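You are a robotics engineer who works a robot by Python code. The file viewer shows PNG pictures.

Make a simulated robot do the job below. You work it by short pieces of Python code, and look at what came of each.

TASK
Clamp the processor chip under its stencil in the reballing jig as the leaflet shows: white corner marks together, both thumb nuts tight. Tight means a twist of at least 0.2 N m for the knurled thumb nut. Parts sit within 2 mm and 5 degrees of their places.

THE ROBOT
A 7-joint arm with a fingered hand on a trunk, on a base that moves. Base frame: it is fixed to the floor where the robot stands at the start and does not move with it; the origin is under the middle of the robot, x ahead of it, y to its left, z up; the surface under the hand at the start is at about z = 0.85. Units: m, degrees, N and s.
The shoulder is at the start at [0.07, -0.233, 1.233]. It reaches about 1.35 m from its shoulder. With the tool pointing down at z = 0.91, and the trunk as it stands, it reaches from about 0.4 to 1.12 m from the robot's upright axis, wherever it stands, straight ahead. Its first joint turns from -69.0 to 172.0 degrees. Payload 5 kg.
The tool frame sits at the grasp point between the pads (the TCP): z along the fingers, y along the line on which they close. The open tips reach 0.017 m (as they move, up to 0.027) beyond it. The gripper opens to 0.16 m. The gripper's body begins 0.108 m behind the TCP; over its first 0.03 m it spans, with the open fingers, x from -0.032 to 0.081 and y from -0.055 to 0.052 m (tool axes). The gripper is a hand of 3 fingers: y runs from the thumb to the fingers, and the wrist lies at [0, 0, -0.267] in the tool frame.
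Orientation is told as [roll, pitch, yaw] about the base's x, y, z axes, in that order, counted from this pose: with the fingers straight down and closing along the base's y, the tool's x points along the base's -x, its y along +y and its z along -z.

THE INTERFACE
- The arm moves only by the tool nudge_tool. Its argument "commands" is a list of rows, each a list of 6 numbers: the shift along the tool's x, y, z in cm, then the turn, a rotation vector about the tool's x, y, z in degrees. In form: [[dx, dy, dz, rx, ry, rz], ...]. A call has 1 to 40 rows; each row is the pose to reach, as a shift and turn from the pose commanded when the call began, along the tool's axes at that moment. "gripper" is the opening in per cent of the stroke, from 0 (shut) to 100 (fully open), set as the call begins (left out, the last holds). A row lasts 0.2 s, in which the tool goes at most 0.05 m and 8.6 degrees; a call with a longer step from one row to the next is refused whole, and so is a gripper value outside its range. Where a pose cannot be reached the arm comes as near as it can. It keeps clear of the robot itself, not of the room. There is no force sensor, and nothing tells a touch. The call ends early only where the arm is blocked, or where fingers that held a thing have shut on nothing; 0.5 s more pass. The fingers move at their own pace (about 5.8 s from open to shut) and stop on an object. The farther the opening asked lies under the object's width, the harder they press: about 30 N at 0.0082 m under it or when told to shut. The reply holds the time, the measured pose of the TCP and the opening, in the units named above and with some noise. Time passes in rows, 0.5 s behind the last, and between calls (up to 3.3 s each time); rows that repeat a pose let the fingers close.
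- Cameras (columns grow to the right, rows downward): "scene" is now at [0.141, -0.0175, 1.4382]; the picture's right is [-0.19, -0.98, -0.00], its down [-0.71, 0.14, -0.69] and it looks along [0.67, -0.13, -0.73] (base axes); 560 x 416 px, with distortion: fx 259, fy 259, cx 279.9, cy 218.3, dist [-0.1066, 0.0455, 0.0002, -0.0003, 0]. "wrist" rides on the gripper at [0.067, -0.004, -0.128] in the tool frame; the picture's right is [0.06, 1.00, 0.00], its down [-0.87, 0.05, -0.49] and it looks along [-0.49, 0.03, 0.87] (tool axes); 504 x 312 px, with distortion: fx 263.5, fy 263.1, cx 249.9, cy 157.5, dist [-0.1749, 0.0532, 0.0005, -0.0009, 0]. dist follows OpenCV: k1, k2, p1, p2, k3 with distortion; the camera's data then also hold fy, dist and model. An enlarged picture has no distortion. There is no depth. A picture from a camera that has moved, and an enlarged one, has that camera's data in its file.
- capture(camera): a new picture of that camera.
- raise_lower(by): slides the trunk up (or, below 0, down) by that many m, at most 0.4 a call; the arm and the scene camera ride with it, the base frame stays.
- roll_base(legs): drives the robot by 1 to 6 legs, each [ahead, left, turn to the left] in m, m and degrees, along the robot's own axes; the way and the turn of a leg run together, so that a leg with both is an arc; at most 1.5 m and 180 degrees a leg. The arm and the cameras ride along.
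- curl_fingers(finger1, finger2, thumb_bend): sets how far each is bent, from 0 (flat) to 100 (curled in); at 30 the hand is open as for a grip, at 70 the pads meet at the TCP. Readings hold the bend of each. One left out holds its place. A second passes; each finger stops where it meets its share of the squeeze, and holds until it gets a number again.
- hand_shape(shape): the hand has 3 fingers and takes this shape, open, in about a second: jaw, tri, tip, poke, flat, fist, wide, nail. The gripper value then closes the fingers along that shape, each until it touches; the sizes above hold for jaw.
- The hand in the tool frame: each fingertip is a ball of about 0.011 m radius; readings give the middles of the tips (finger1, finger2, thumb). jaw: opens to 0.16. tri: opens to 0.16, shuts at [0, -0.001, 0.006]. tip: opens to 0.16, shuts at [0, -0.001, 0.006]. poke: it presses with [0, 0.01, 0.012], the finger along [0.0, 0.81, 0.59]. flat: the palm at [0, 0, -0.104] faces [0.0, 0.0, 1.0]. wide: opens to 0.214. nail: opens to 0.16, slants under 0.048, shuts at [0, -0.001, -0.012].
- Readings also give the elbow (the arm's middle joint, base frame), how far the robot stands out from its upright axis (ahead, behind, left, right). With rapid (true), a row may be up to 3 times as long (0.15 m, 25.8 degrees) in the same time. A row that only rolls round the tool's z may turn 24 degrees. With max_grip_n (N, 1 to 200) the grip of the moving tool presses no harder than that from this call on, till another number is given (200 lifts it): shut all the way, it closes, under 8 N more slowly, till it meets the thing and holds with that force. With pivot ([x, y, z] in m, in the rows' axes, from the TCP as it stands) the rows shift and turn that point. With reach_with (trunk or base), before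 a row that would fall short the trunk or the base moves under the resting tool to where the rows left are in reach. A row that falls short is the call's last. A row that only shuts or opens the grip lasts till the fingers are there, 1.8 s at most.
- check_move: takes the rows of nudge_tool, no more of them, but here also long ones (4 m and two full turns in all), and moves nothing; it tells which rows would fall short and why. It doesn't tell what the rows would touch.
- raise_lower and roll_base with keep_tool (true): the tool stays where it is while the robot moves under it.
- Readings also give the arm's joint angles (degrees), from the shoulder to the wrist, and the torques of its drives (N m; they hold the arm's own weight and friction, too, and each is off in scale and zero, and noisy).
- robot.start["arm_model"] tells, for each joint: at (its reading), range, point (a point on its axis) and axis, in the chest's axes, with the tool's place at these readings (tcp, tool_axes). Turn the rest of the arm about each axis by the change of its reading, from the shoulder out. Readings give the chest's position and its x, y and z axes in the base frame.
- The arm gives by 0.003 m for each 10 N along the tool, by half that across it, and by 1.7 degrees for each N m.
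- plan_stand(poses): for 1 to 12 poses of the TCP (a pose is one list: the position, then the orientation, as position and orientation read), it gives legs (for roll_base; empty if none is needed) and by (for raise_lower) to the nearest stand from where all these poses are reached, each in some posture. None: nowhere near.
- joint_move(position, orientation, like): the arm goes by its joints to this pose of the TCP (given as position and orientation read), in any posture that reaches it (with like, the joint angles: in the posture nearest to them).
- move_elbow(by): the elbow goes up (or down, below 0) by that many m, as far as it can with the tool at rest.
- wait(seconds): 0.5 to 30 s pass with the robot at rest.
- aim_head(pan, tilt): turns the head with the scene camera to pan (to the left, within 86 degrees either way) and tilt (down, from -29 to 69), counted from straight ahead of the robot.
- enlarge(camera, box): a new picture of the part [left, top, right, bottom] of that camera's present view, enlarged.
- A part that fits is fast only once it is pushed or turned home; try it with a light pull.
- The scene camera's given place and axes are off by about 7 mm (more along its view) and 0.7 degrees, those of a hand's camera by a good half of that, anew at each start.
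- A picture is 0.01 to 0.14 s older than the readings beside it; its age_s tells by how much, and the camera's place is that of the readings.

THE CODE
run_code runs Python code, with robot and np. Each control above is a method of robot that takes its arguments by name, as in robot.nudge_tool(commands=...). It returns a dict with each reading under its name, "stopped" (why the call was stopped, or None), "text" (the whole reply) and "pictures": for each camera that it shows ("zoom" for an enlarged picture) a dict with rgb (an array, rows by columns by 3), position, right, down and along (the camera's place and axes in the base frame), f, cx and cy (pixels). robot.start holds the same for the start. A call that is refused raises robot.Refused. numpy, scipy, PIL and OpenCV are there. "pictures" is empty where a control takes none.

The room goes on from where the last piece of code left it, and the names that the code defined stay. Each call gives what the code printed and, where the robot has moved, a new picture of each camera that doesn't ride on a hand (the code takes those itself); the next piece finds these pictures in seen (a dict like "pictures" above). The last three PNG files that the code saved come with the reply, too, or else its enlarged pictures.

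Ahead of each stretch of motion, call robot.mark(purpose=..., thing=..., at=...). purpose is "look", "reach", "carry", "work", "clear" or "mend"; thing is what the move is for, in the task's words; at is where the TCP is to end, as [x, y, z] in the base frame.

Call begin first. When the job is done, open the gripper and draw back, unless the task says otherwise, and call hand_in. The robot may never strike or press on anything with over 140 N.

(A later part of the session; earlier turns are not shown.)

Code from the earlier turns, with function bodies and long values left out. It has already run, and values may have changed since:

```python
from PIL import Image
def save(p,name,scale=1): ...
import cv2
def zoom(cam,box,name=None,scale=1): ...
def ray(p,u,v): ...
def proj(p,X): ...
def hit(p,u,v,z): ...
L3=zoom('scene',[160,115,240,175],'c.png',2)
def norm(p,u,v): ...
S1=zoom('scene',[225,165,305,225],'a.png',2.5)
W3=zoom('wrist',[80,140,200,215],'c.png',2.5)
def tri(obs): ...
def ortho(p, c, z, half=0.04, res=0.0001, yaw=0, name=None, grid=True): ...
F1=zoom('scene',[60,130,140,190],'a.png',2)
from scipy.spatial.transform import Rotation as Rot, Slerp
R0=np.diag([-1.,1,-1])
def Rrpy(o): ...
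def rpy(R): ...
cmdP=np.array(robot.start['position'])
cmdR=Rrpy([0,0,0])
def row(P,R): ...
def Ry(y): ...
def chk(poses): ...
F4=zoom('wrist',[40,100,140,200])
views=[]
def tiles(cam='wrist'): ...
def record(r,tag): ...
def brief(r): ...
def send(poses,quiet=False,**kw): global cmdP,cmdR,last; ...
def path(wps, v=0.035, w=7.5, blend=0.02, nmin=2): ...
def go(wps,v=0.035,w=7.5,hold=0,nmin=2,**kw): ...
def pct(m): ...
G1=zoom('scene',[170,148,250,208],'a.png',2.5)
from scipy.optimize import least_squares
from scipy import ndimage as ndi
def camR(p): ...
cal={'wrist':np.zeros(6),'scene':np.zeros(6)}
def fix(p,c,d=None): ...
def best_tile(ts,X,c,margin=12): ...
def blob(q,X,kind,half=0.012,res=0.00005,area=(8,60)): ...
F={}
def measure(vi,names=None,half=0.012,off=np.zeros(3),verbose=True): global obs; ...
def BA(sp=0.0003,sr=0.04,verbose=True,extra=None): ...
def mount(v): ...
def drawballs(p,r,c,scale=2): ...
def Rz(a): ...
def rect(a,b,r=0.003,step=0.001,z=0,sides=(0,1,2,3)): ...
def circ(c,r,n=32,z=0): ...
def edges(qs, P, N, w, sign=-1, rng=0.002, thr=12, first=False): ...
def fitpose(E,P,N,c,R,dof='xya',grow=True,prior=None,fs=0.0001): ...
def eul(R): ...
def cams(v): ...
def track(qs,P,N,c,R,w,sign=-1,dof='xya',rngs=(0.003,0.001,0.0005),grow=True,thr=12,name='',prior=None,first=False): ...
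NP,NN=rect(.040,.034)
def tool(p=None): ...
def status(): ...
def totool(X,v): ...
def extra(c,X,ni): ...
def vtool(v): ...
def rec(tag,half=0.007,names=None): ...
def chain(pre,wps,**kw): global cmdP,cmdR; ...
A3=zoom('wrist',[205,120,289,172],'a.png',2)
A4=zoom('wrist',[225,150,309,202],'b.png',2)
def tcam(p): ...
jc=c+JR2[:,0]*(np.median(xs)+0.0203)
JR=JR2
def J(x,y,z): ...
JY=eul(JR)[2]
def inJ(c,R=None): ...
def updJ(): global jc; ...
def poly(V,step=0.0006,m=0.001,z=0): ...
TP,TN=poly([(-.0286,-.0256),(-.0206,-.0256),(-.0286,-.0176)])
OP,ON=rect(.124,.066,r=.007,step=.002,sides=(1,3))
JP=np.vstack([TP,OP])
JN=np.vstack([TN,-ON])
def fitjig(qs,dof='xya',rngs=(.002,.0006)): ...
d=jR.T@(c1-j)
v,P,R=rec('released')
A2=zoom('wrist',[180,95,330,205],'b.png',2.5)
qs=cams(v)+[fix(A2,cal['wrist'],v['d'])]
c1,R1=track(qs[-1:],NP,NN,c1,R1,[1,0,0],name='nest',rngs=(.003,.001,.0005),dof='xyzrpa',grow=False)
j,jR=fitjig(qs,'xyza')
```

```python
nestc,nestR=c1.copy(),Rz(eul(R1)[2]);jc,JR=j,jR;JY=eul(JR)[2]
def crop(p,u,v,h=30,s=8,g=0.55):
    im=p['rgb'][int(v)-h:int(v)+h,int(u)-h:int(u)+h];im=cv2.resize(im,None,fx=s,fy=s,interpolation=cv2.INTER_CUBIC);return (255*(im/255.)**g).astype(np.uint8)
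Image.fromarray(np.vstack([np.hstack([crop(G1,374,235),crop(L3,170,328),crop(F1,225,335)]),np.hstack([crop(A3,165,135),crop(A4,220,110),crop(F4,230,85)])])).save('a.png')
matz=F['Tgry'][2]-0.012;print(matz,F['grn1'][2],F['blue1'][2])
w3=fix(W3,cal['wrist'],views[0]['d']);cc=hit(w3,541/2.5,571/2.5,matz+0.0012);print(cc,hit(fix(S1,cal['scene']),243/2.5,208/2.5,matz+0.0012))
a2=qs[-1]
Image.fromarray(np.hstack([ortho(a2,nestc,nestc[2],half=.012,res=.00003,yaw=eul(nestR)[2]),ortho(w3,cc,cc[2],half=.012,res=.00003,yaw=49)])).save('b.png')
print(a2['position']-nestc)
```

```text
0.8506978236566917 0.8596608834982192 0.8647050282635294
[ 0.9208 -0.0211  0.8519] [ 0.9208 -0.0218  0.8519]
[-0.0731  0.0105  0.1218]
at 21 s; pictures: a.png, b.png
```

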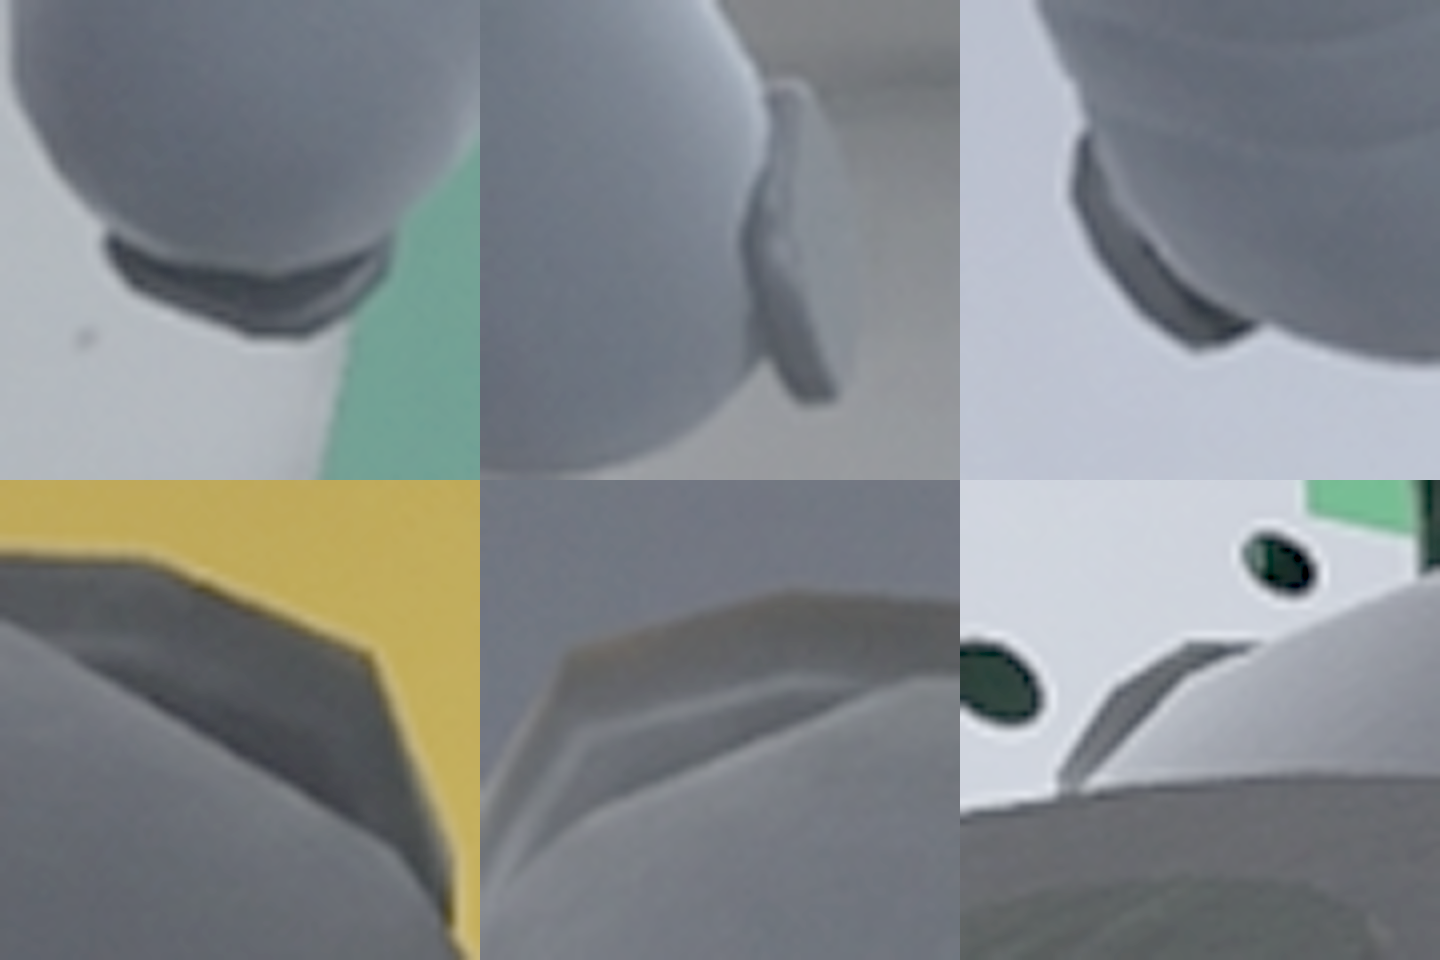

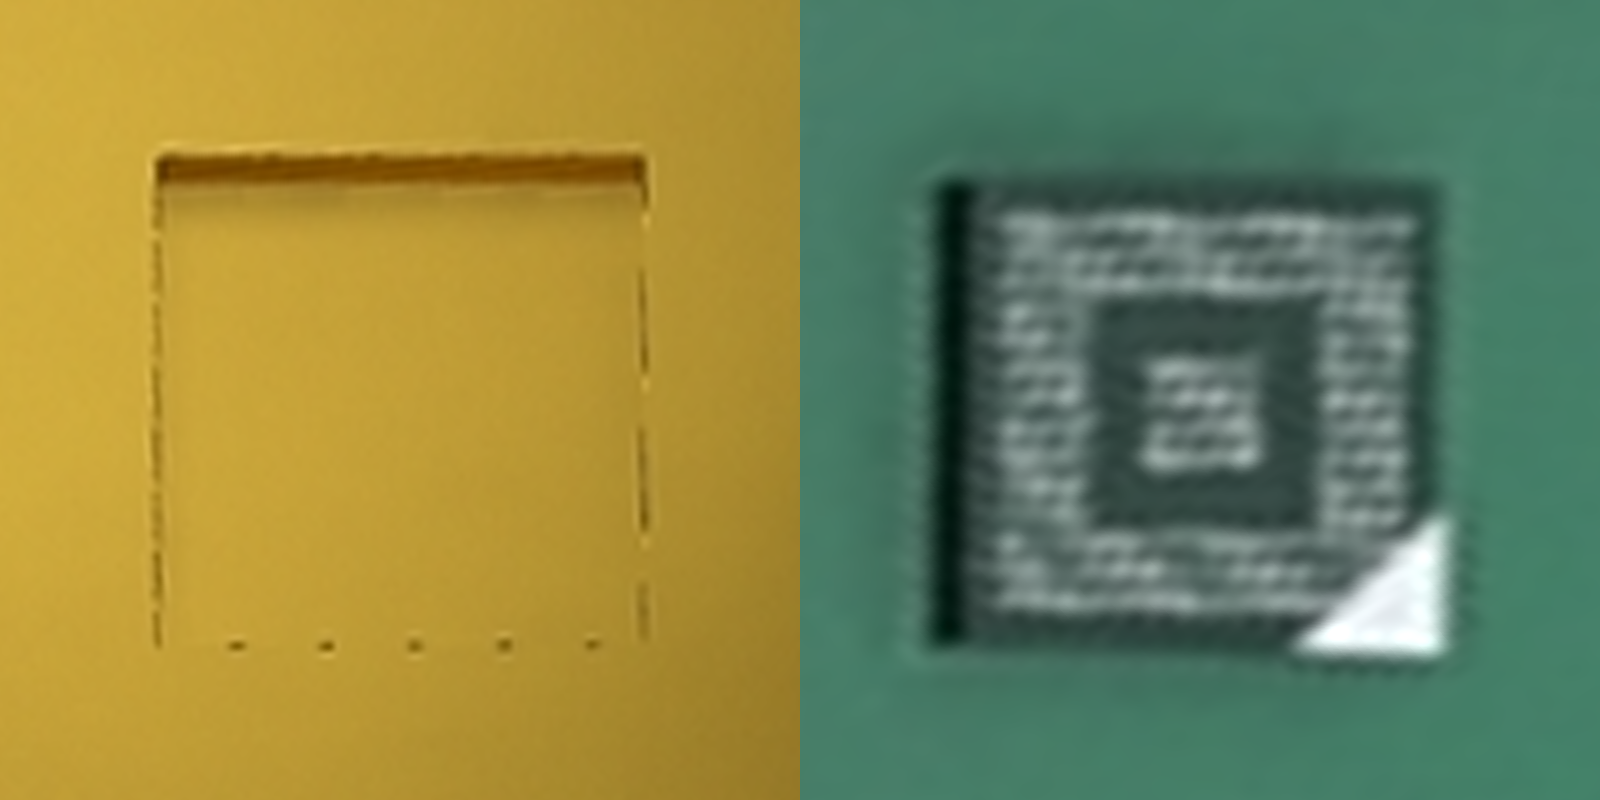

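```python
cyaw=48.7;DEL=20
Rg=Ry(cyaw+DEL);chip_t=np.array([-0.0077,-0.0008,0])
Pg=np.r_[cc[:2],matz]-Rg@chip_t
robot.mark(purpose='reach',thing='processor chip',at=[float(x) for x in Pg])
p0=cmdP.copy()
r=go([(p0+[0,0,0.03],cmdR)],v=0.03,quiet=True)
r=go([(p0+[0.01,0.008,0.058],Ry(-4)),(Pg+[-0.015,-0.012,0.06],Ry(cyaw+DEL-4)),(Pg+[0,0,0.016],Rg)],gripper=pct(0.016),hold=1)
v,P,R=rec('over chip');save(v['full'],'a.png',2)
A2=zoom('wrist',[200,110,300,190],'b.png',2.5)
```

```text
t 25.8 P [0.9185, -0.0284, 0.8678] O [0.0, -0.1, 68.7] open 0.0162 tips [[0.015, 0.0185, -0.0116], [-0.0151, 0.0191, -0.0114], [0.0002, -0.0215, -0.0129]] 
  q [107.9, 9.9, -126.0, 74.3, -62.5, 25.1, -3.7] tau [86.96, 2.68, 9.88, -7.1, 0.24, 0.43, 0.22] chest [0.0069, -0.0027, 1.2328]  
over chip n 2 tool [917.58 -27.75 866.73] [-0.09  0.03 68.68] err [0.31 0.24 0.03] d [ 0.43 -0.12  0.44]
at 26 s; pictures: scene, a.png, b.png
```

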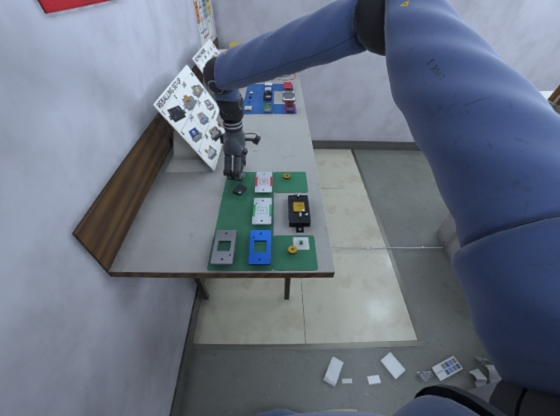

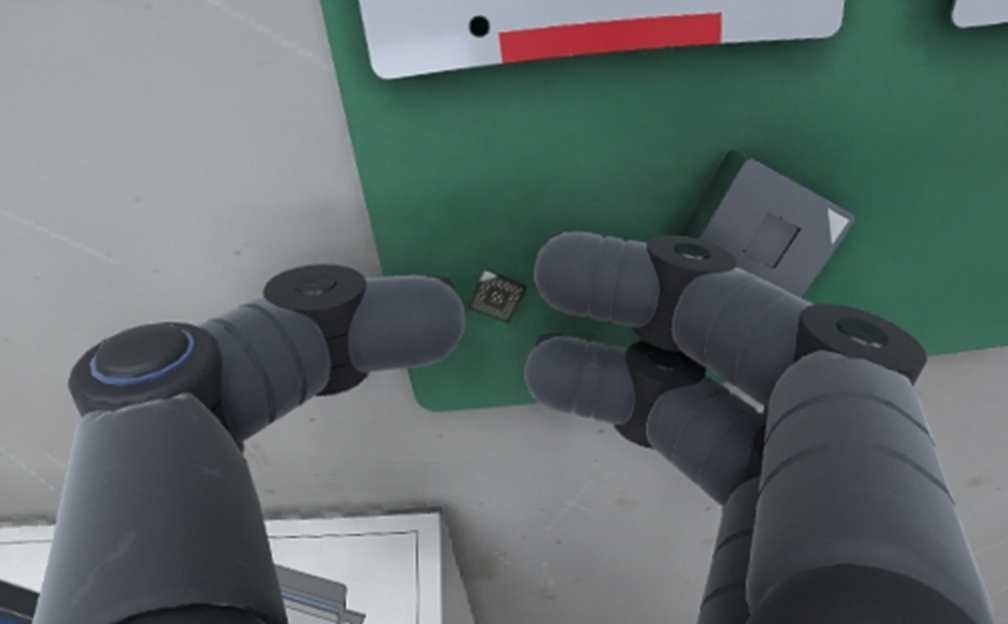

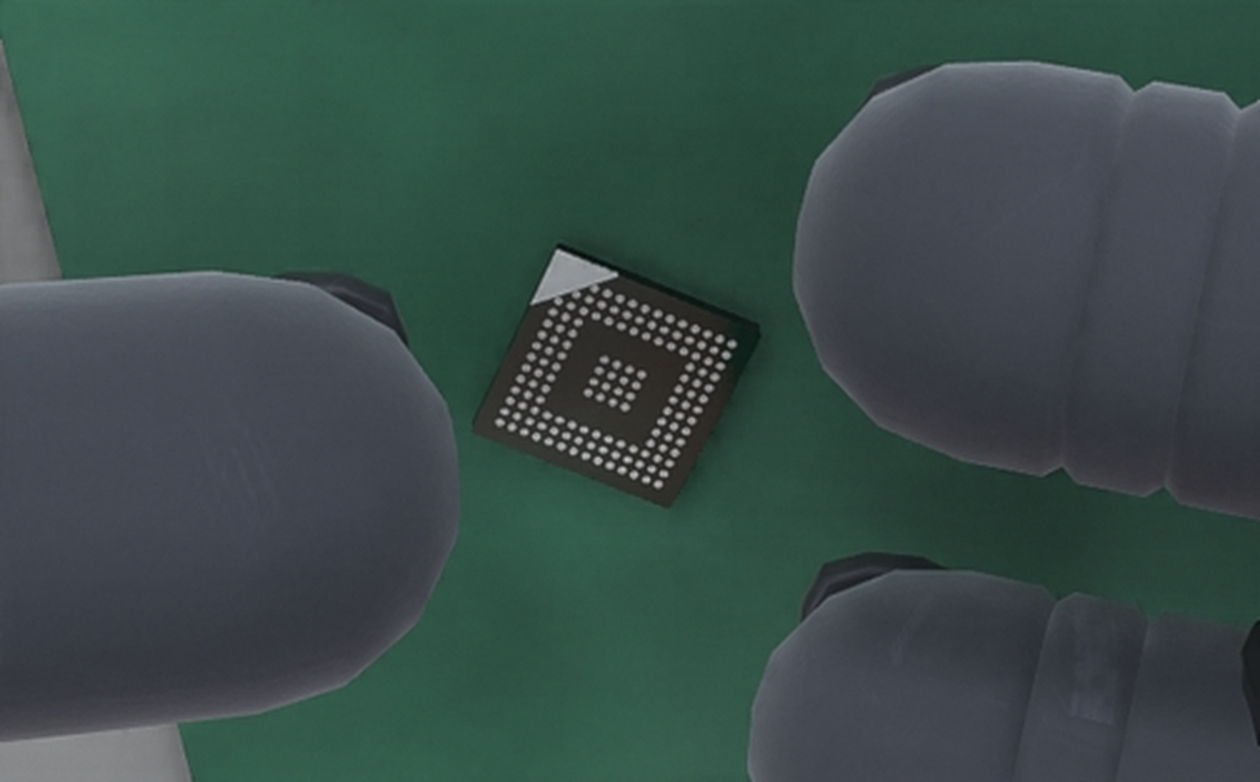

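```python
GI=np.array([(i-6.5,j-6.5) for i in range(14) for j in range(14) if (max(abs(i-6.5),abs(j-6.5))>4 or max(abs(i-6.5),abs(j-6.5))<2)])
def dots(p):
    g=p['rgb'].astype(float).mean(2);s=p['f']/1400*1.1
    d=ndi.gaussian_filter(g,s)-ndi.gaussian_filter(g,2.2*s);m=(d==ndi.maximum_filter(d,3))&(d>4);out=[]
    for y,x in zip(*np.nonzero(m)):
        if 0<y<d.shape[0]-1 and 0<x<d.shape[1]-1:
            out.append([x+0.5*(d[y,x-1]-d[y,x+1])/(d[y,x-1]-2*d[y,x]+d[y,x+1]),y+0.5*(d[y-1,x]-d[y+1,x])/(d[y-1,x]-2*d[y,x]+d[y+1,x])])
    return np.array(out)
from scipy.spatial import cKDTree
pitch=0.0008
def fitchip(q,c,R,dof='xyzrpa',search=True,fitp=False,sr=0.003,sa=12):
    D=dots(q);T=cKDTree(D);G=np.c_[GI*pitch,np.zeros(len(GI))];px=q['f']*pitch/np.linalg.norm(c-q['position'])
    if search:
        best=(-1,);g=np.arange(-sr,sr+1e-9,0.00016);off=np.array([[a,b,0] for a in g for b in g])@R.T
        for a in np.arange(-sa,sa+.1,1.5):
            R2=R@Rz(a);X=c+off[:,None]+(G@R2.T)[None];d,_=T.query(proj(q,X).reshape(-1,2));sc=np.exp(-(d/(0.25*px))**2).reshape(len(off),-1).sum(1);i=sc.argmax()
            if sc[i]>best[0]:best=(sc[i],c+off[i],R2)
        _,c,R=best
    sel=['xyzrpa'.index(k) for k in dof];sc=1
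    for it in range(4):
        d,i=T.query(proj(q,c+sc*G@R.T));ok=d<(0.4 if it<2 else 0.2)*px
        def un(x):
            e=np.zeros(6);e[sel]=x[:len(sel)];return c+e[:3],Rot.from_rotvec(e[3:]).as_matrix()@R,(sc+x[-1] if fitp else 1)
        def f(x):
            a,b,s=un(x);return (proj(q,a+s*G[ok]@b.T)-D[i[ok]]).ravel()
        s=least_squares(f,np.zeros(len(sel)+fitp),loss='cauchy',f_scale=0.3,x_scale=0.001);c,R,sc=un(s.x)
    print('chip',(c*1000).round(2),eul(R).round(2),'n',ok.sum(),'rms %.2f'%np.sqrt((s.fun**2).mean()),'pitch %.4f'%(sc*pitch*1000))
    return c,R
a2=fix(A2,cal['wrist'],v['d']);c=hit(a2,615/2.5,384/2.5,matz+0.0012)
CP,CN=rect(.014,.014,r=.001,step=.0005,sides=(0,1,3))
track([a2],CP,CN,c,Rz(cyaw),[-1,1,0],sign=1,name='outline',rngs=(.0006,.0003))
fitchip(a2,c,Rz(cyaw),'xya',fitp=True,sr=0.0003)
cc,cR=fitchip(a2,c,Rz(cyaw),'xyza',sr=0.0003);fitchip(a2,cc,cR,search=False)
print(R.T@(cc-P),R.T@(c-P))
```

```text
outline c [920.21 -21.73 851.9 ] rpy [ 0.    0.   48.49] grow 0.06 n 66/66/72 rms 0.028
chip [920.22 -21.68 851.9 ] [ 0.    0.   42.38] n 39 rms 0.49 pitch 0.7903
chip [920.5  -20.8  850.15] [ 0.    0.   42.38] n 39 rms 0.49 pitch 0.8000
chip [920.48 -20.9  850.32] [-1.45 -0.78 42.09] n 35 rms 0.46 pitch 0.8000
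[-0.0075 -0.0002  0.0166] [-0.0067 -0.0001  0.0148]
at 26 s; pictures: none, as the robot has not moved
```

```python
pitch=0.000875
fitchip(a2,c,Rz(cyaw),'xya',fitp=True,sr=0.0003,sa=1.5)
cc,cR=fitchip(a2,c,Rz(cyaw),'xyza',sr=0.0003,sa=1.5);fitchip(a2,cc,cR,search=False)
print(R.T@(cc-P),R.T@(c-P))
ortho(a2,c,c[2],half=.01,res=.00003,yaw=48.5,name='a.png');print(Rz(48.5).T@(a2['position']-c))
```

```text
chip [920.23 -21.67 851.9 ] [ 0.    0.   48.22] n 147 rms 0.08 pitch 0.8593
chip [920.66 -20.37 849.3 ] [ 0.    0.   48.22] n 147 rms 0.08 pitch 0.8750
chip [920.67 -20.33 849.23] [-0.04 -0.15 48.19] n 147 rms 0.08 pitch 0.8750
[-0.008  -0.0002  0.0174] [-0.0067 -0.0001  0.0148]
[-0.0692 -0.0298  0.1425]
at 26 s; pictures: a.png
```

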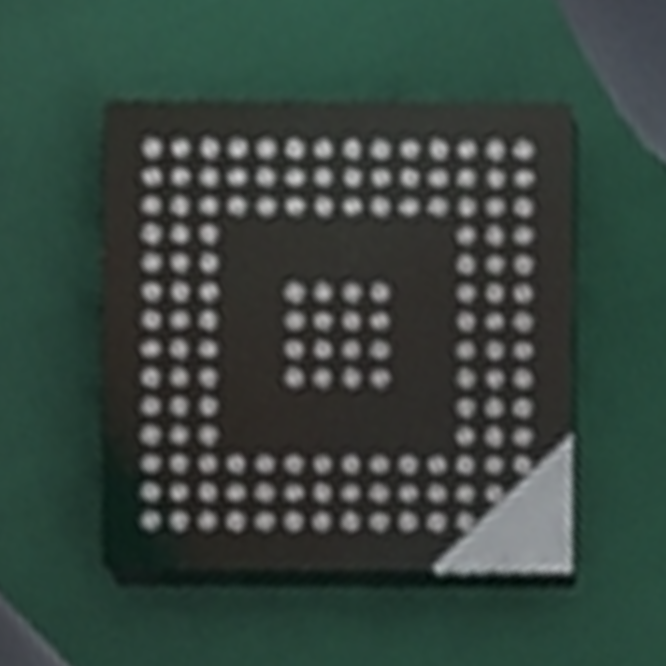

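```python
pitch=0.0008615
cc,cR=fitchip(a2,c,Rz(cyaw),'xyza',sr=0.0003,sa=1.5)
d=R.T@(cc-P)-np.array([-0.0077,-0.0008,-0.0012])
r=go([(cmdP+R@d,cmdR)],v=0.007)
def lookchip(tag,c0=None,R0_=None,box=(205,120,295,200),**kw):
    global v,P,R,A2,a2,cc,cR
    v,P,R=rec(tag);A2=zoom('wrist',list(box),'b.png',2.5);a2=fix(A2,cal['wrist'],v.get('d'))
    cc,cR=fitchip(a2,cc if c0 is None else c0(P,R),cR if R0_ is None else R0_(R),**kw)
    print('in tool',(R.T@(cc-P)*1000).round(2),eul((R@R0).T@cR).round(2))
lookchip('at chip',sr=0.001,sa=3)
```

```text
chip [920.29 -21.49 851.53] [ 0.    0.   48.22] n 147 rms 0.08 pitch 0.8615
t 27.3 P [0.9182, -0.0281, 0.8515] O [0.1, -0.1, 68.7] open 0.0162 tips [[0.015, 0.0185, -0.0116], [-0.0151, 0.0191, -0.0114], [-0.0001, -0.0208, -0.0129]] 
  q [106.8, 10.0, -126.1, 74.2, -62.0, 24.3, -3.6] tau [86.57, 1.06, 10.38, -6.35, 0.25, 0.02, 0.04] chest [0.0069, -0.0027, 1.2328]  
at chip n 2 tool [917.37 -29.19 850.37] [-0.04  0.02 68.62] err [ 0.92 -0.57  0.07] d [-0.33 -0.05 -0.28]
chip [920.69 -21.31 850.72] [-0.09 -0.18 48.14] n 147 rms 0.09 pitch 0.8615
in tool [-8.55 -0.23 -0.35] [ -0.05  -0.18 -20.48]
at 27 s; pictures: scene, b.png
```

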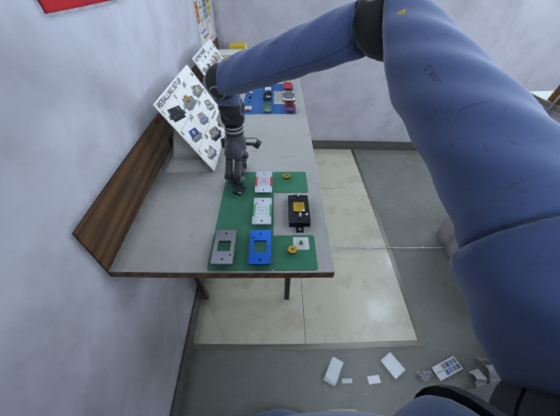

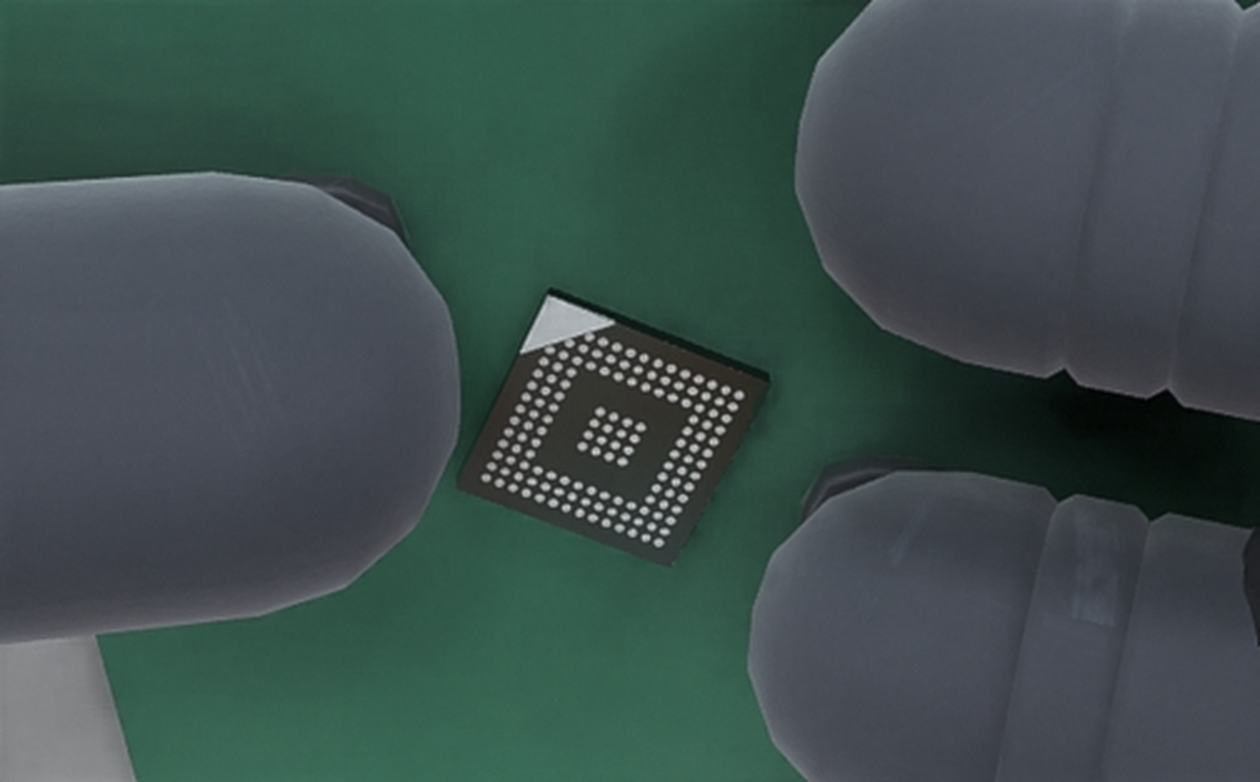

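```python
Aprev=A2
r=send([(cmdP+R@np.array([-0.0008,0.0003,0.0013]),cmdR)])
lookchip('on mat',sr=0.001,sa=3)
a=Aprev['rgb'].astype(float).mean(2);b=A2['rgb'].astype(float).mean(2)
Image.fromarray(np.clip(128+4*(b-a),0,255).astype(np.uint8)).resize((1260,782)).save('a.png')
```

```text
t 28.0 P [0.9177, -0.0261, 0.8499] O [0.0, -0.1, 68.7] open 0.0162 tips [[0.015, 0.0185, -0.0116], [-0.0151, 0.0191, -0.0114], [-0.0001, -0.0208, -0.0129]] 
  q [106.7, 9.8, -126.1, 74.0, -62.0, 24.3, -3.7] tau [83.86, 1.83, 11.78, -7.6, 0.52, 0.36, -0.13] chest [0.0067, -0.0028, 1.2329]  
on mat n 2 tool [917.9  -27.97 850.18] [-0.05 -0.06 68.63] err [ 1.45 -0.21  1.17] d [ 0.5   0.17 -1.35]
chip [920.62 -21.48 850.98] [ 0.   -0.24 48.18] n 147 rms 0.09 pitch 0.8615
in tool [-7.04 -0.17 -0.79] [  0.03  -0.16 -20.45]
at 28 s; pictures: scene, b.png, a.png
```

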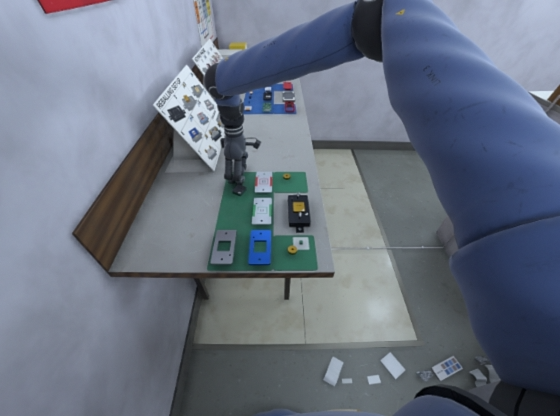

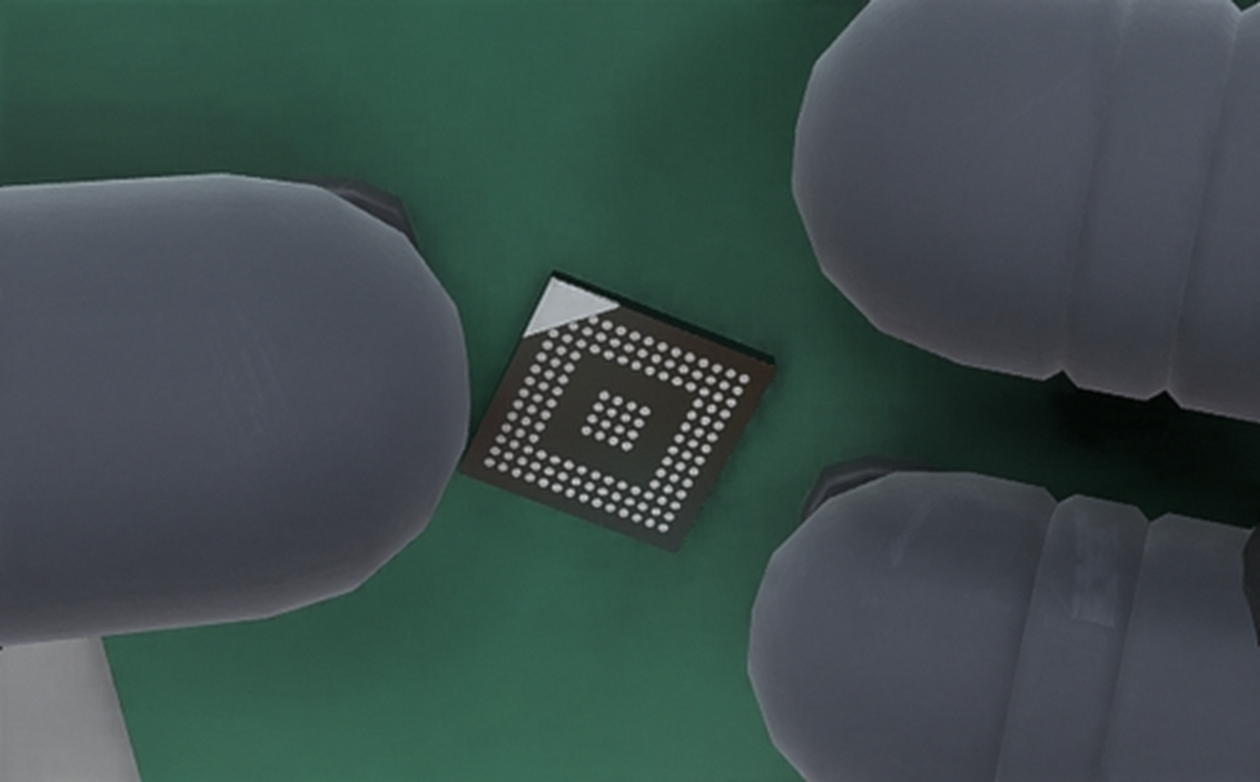

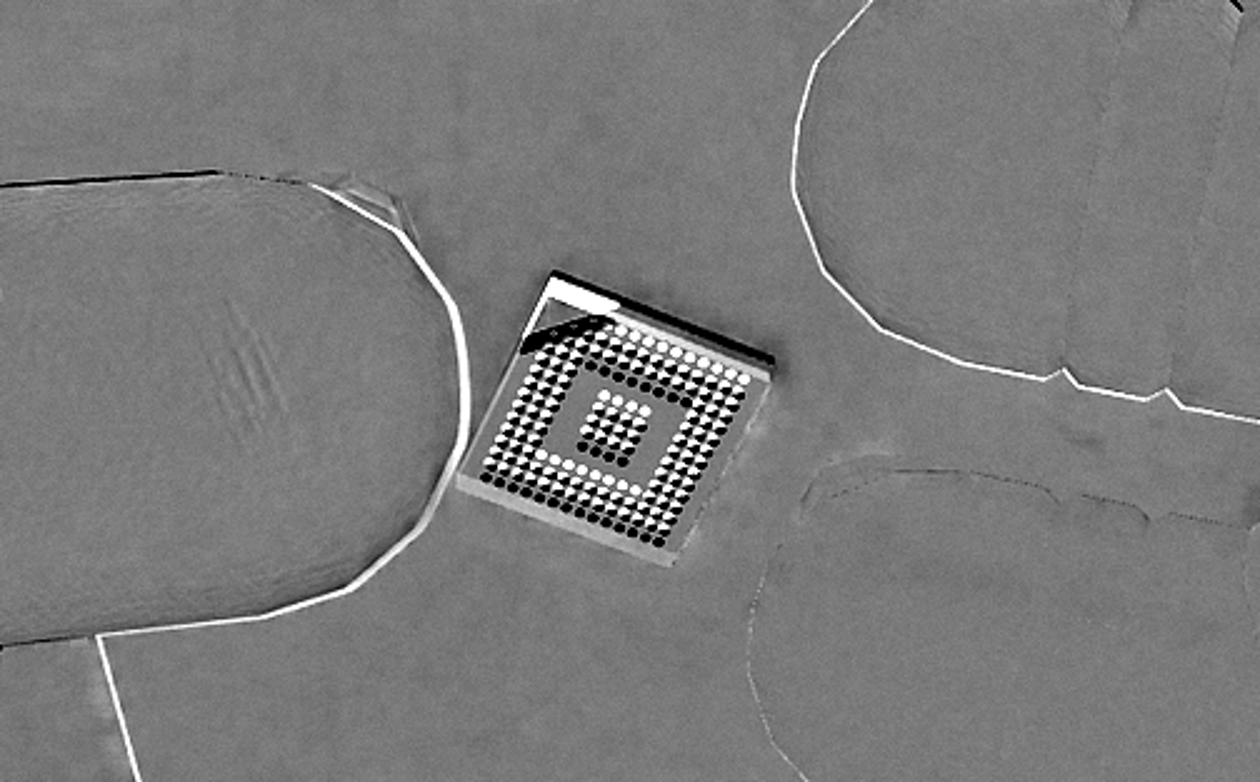

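```python
r=send([(cmdP,cmdR)],gripper=0,max_grip_n=4)
lookchip('chip pinched',sr=0.003,sa=21)
```

```text
t 29.1 P [0.9179, -0.0256, 0.8497] O [0.0, -0.2, 68.7] open 0.0053 tips [[0.0153, 0.009, -0.0136], [-0.0147, 0.014, -0.0127], [-0.0007, -0.0146, -0.015]] 
  q [106.7, 9.8, -126.1, 74.0, -62.0, 24.3, -3.6] tau [84.18, 1.96, 8.99, -5.76, -0.01, 0.21, 0.22] chest [0.0068, -0.0026, 1.2328]  
chip pinched n 2 tool [917.98 -27.28 849.94] [-0.04 -0.13 68.67] err [1.53 0.48 0.93] d [ 0.46  0.1  -1.26]
chip [920.84 -20.47 851.01] [-0.01 -0.27 60.75] n 112 rms 0.10 pitch 0.8615
in tool [-7.38 -0.19 -1.06] [ 0.01 -0.14 -7.92]
at 29 s; pictures: scene, b.png
```

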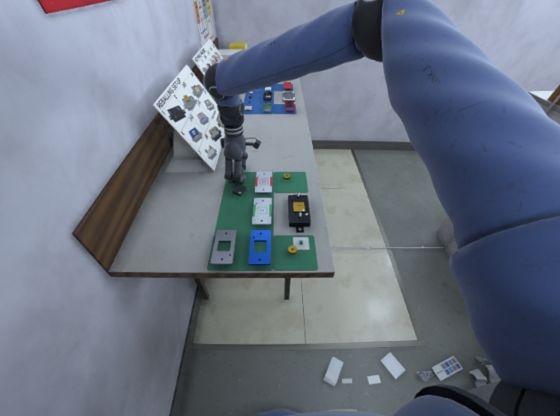

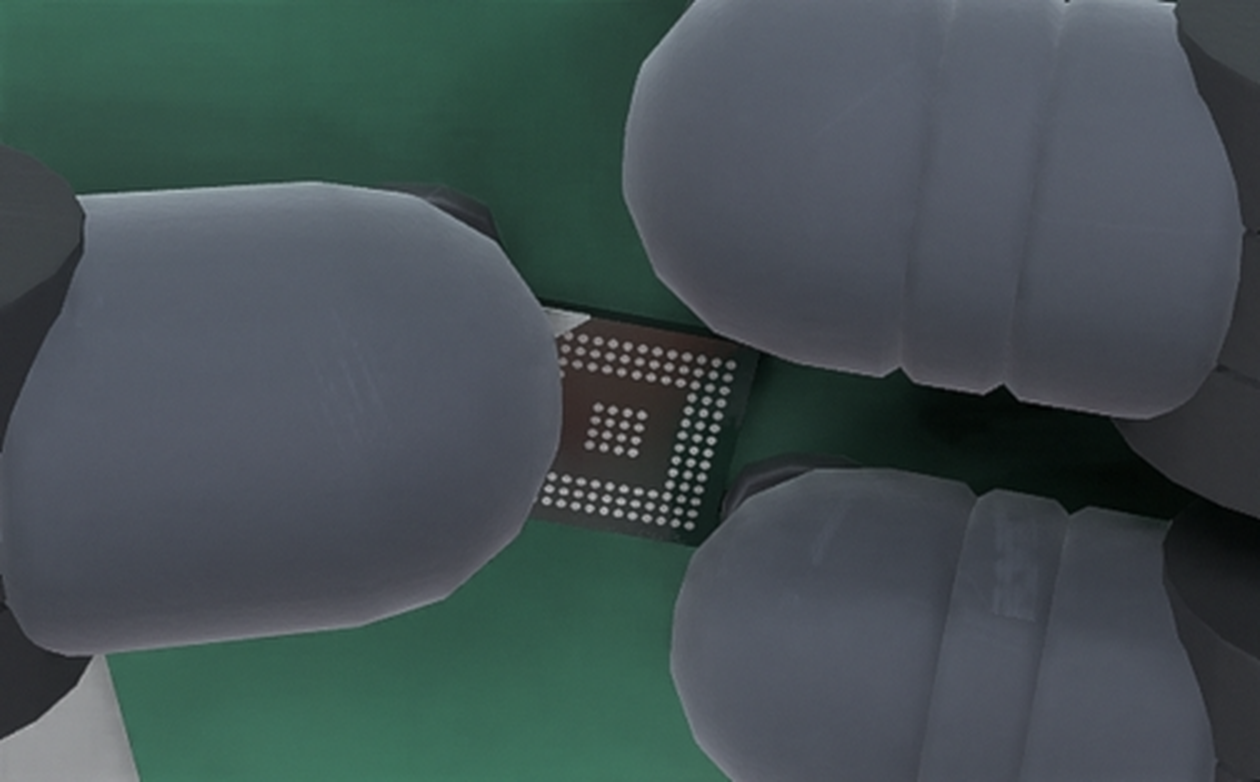

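```python
robot.mark(purpose='carry',thing='processor chip',at=[float(x) for x in nestc+[-0.0074,0,0]])
ct=R.T@(cc-P);cRt=R.T@cR
r=send([(cmdP+[0,0,d],cmdR) for d in (0.003,0.008,0.012)])
lookchip('chip lifted',lambda P,R:P+R@ct,lambda R:R@cRt,sr=0.002,sa=9)
```

```text
t 30.1 P [0.917, -0.0275, 0.8618] O [0.0, -0.1, 68.7] open 0.0048 tips [[0.0153, 0.009, -0.0136], [-0.0147, 0.014, -0.0127], [0.0003, -0.0152, -0.0124]] 
  q [107.4, 10.0, -125.8, 74.3, -62.6, 24.7, -3.7] tau [88.21, 2.29, 9.72, -8.26, 0.09, 0.22, 0.07] chest [0.0069, -0.0027, 1.2328]  
chip lifted n 2 tool [917.65 -27.86 861.52] [-0.14 -0.06 68.68] err [ 1.19 -0.1   0.51] d [-0.46  0.31  0.37]
chip [920.29 -20.92 862.22] [-1.99 -0.34 60.75] n 112 rms 0.11 pitch 0.8615
in tool [-7.42  0.06 -0.7 ] [-1.86 -0.26 -7.93]
at 30 s; pictures: scene, b.png
```

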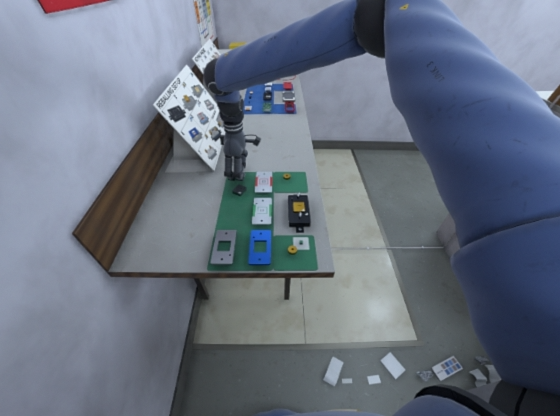

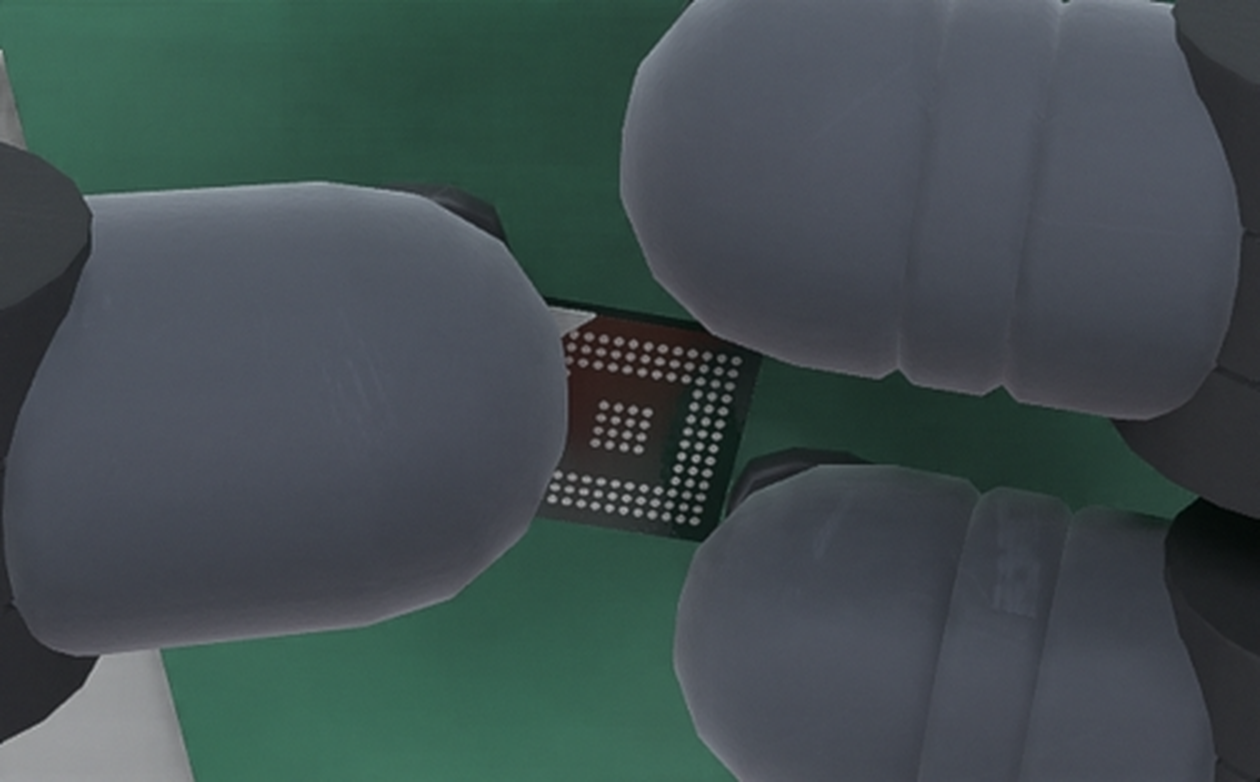

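```python
ct=R.T@(cc-P);cRt=R.T@cR
Rp=Ry(eul(nestR)[2]+7.93);Pp=nestc+[0,0,0.0012]-Rp@ct
p0=cmdP.copy()
r=go([(p0+[-0.008,-0.004,0.03],Ry(66)),(Pp+[0.035,0.04,0.035],Ry(6)),(Pp+[0,0.004,0.022],Rp),(Pp+[-0.0003,-0.0003,0.003],Rp)],v=0.028,w=7)
def looknest(tag,**kw):
    global ct,cRt,n_,nR_
    lookchip(tag,lambda P,R:P+R@ct,lambda R:R@cRt,**kw)
    Z=zoom('wrist',[180,95,330,215],'a.png',2.5);qs=[fix(Z,cal['wrist'],v.get('d'))]
    n_,nR_=track(qs,NP,NN,nestc,nestR,[1,0,-1],name='nest',rngs=(.002,.0005),dof='xyza',grow=False)
    ct=R.T@(cc-P);cRt=R.T@cR
    print('chip in nest',(nR_.T@(cc-n_)*1000).round(2),eul(nR_.T@cR).round(2))
looknest('chip over nest',sr=0.002,sa=9)
```

```text
t 33.4 P [0.6958, -0.198, 0.8786] O [0.0, 0.2, -2.6] open 0.0048 tips [[0.0153, 0.009, -0.0136], [-0.0147, 0.014, -0.0127], [0.0003, -0.0152, -0.0124]] 
  q [109.6, 38.7, -116.4, 114.1, -71.3, 8.1, 75.9] tau [69.51, -4.51, 14.45, -2.45, 0.06, 0.39, -0.01] chest [0.0056, -0.0054, 1.2343]  
chip over nest n 4 tool [ 696.92 -197.34  878.37] [-0.04  0.16 -2.65] err [ 0.82 -0.6   0.12] d [-0.84  0.51  0.24]
chip [ 704.25 -197.63  879.19] [ -2.     0.05 -10.47] n 109 rms 0.07 pitch 0.8615
in tool [-7.34  0.04 -0.84] [-1.93 -0.11 -7.82]
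nest c [ 703.54 -196.86  875.12] rpy [  0.     0.   -10.51] grow 0.00 n 42/43/124 rms 0.038
chip in nest [ 0.84 -0.63  4.07] [-2.    0.05  0.04]
at 33 s; pictures: scene, b.png, a.png
```

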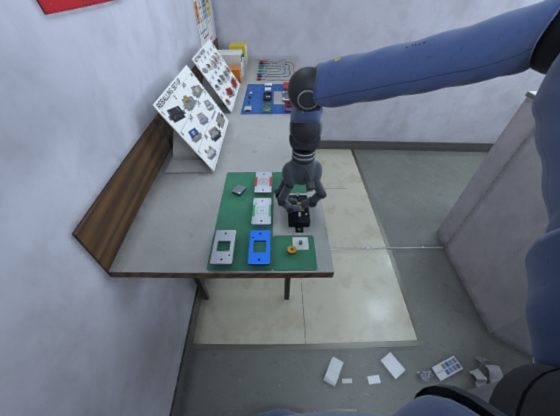

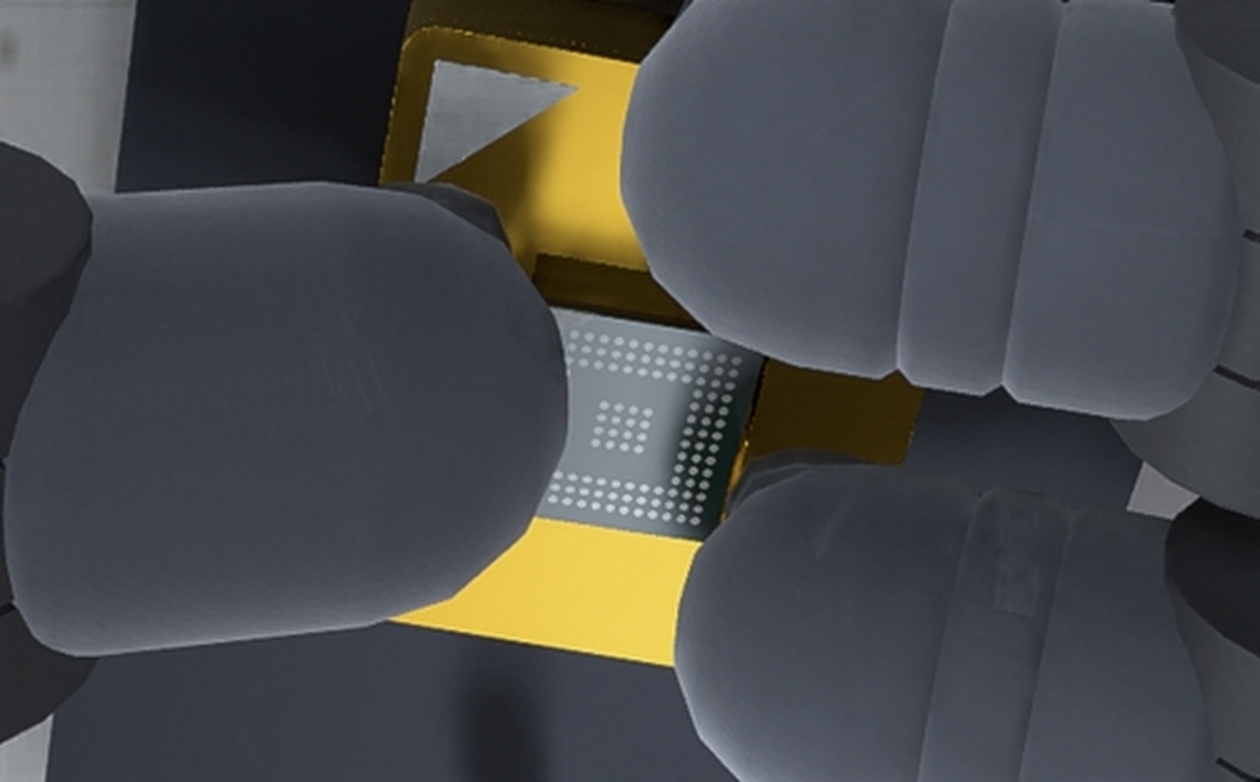

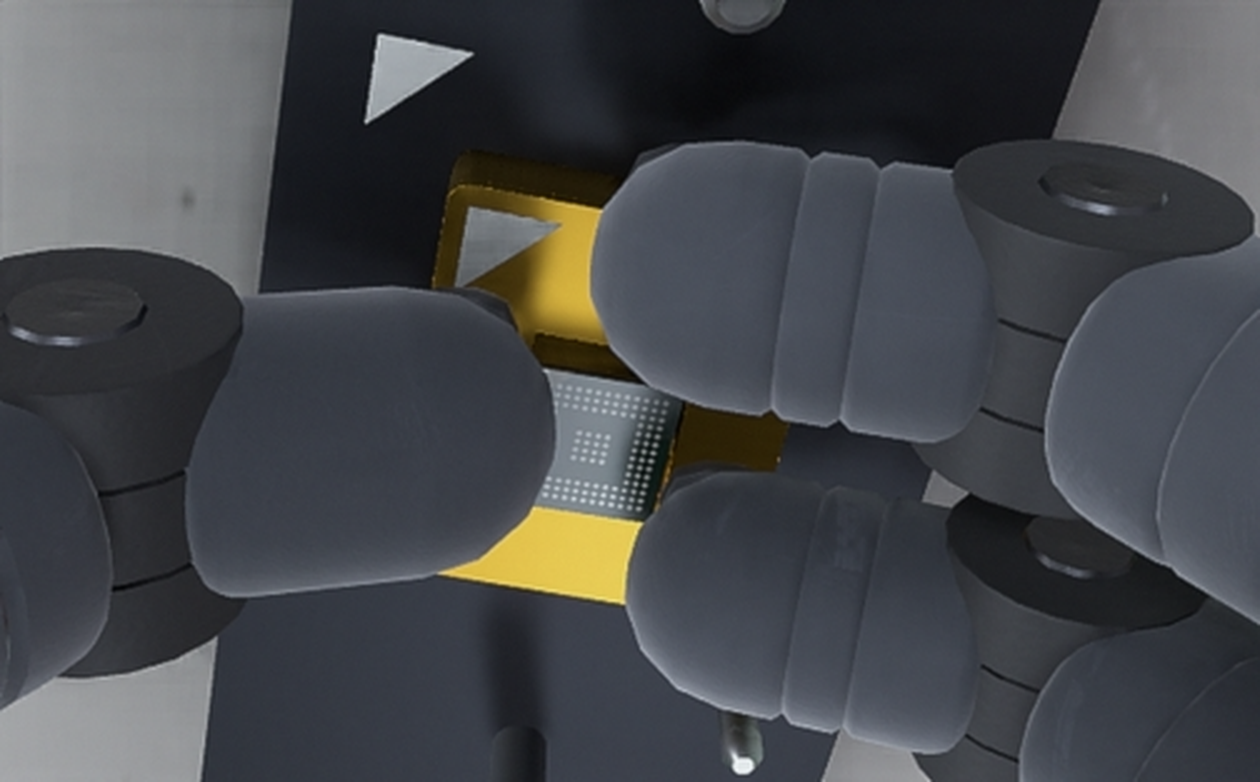

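```python
r=go([(cmdP+nR_@np.array([-0.0008,0.0006,-0.0023]),cmdR)],v=0.003)
looknest('chip low',sr=0.001,sa=3)
```

```text
t 34.0 P [0.696, -0.1977, 0.8752] O [-0.1, 0.2, -2.6] open 0.0048 tips [[0.0153, 0.009, -0.0136], [-0.0147, 0.014, -0.0127], [0.0003, -0.0152, -0.0124]] 
  q [109.4, 38.6, -116.5, 114.2, -71.2, 7.9, 75.9] tau [68.56, -2.69, 13.83, -1.18, 0.12, 0.1, 0.32] chest [0.0055, -0.0055, 1.2343]  
chip low n 5 tool [ 695.83 -197.34  875.61] [ 0.06  0.17 -2.57] err [ 0.41 -1.34 -0.33] d [0.17 0.45 1.43]
chip [ 703.13 -197.61  876.43] [ -1.89   0.09 -10.39] n 109 rms 0.08 pitch 0.8615
in tool [-7.3   0.06 -0.84] [-1.92 -0.09 -7.81]
nest c [ 703.55 -196.99  874.95] rpy [  0.     0.   -10.37] grow 0.00 n 42/42/124 rms 0.038
chip in nest [-0.3  -0.68  1.48] [-1.89  0.09 -0.02]
at 34 s; pictures: scene, b.png, a.png
```

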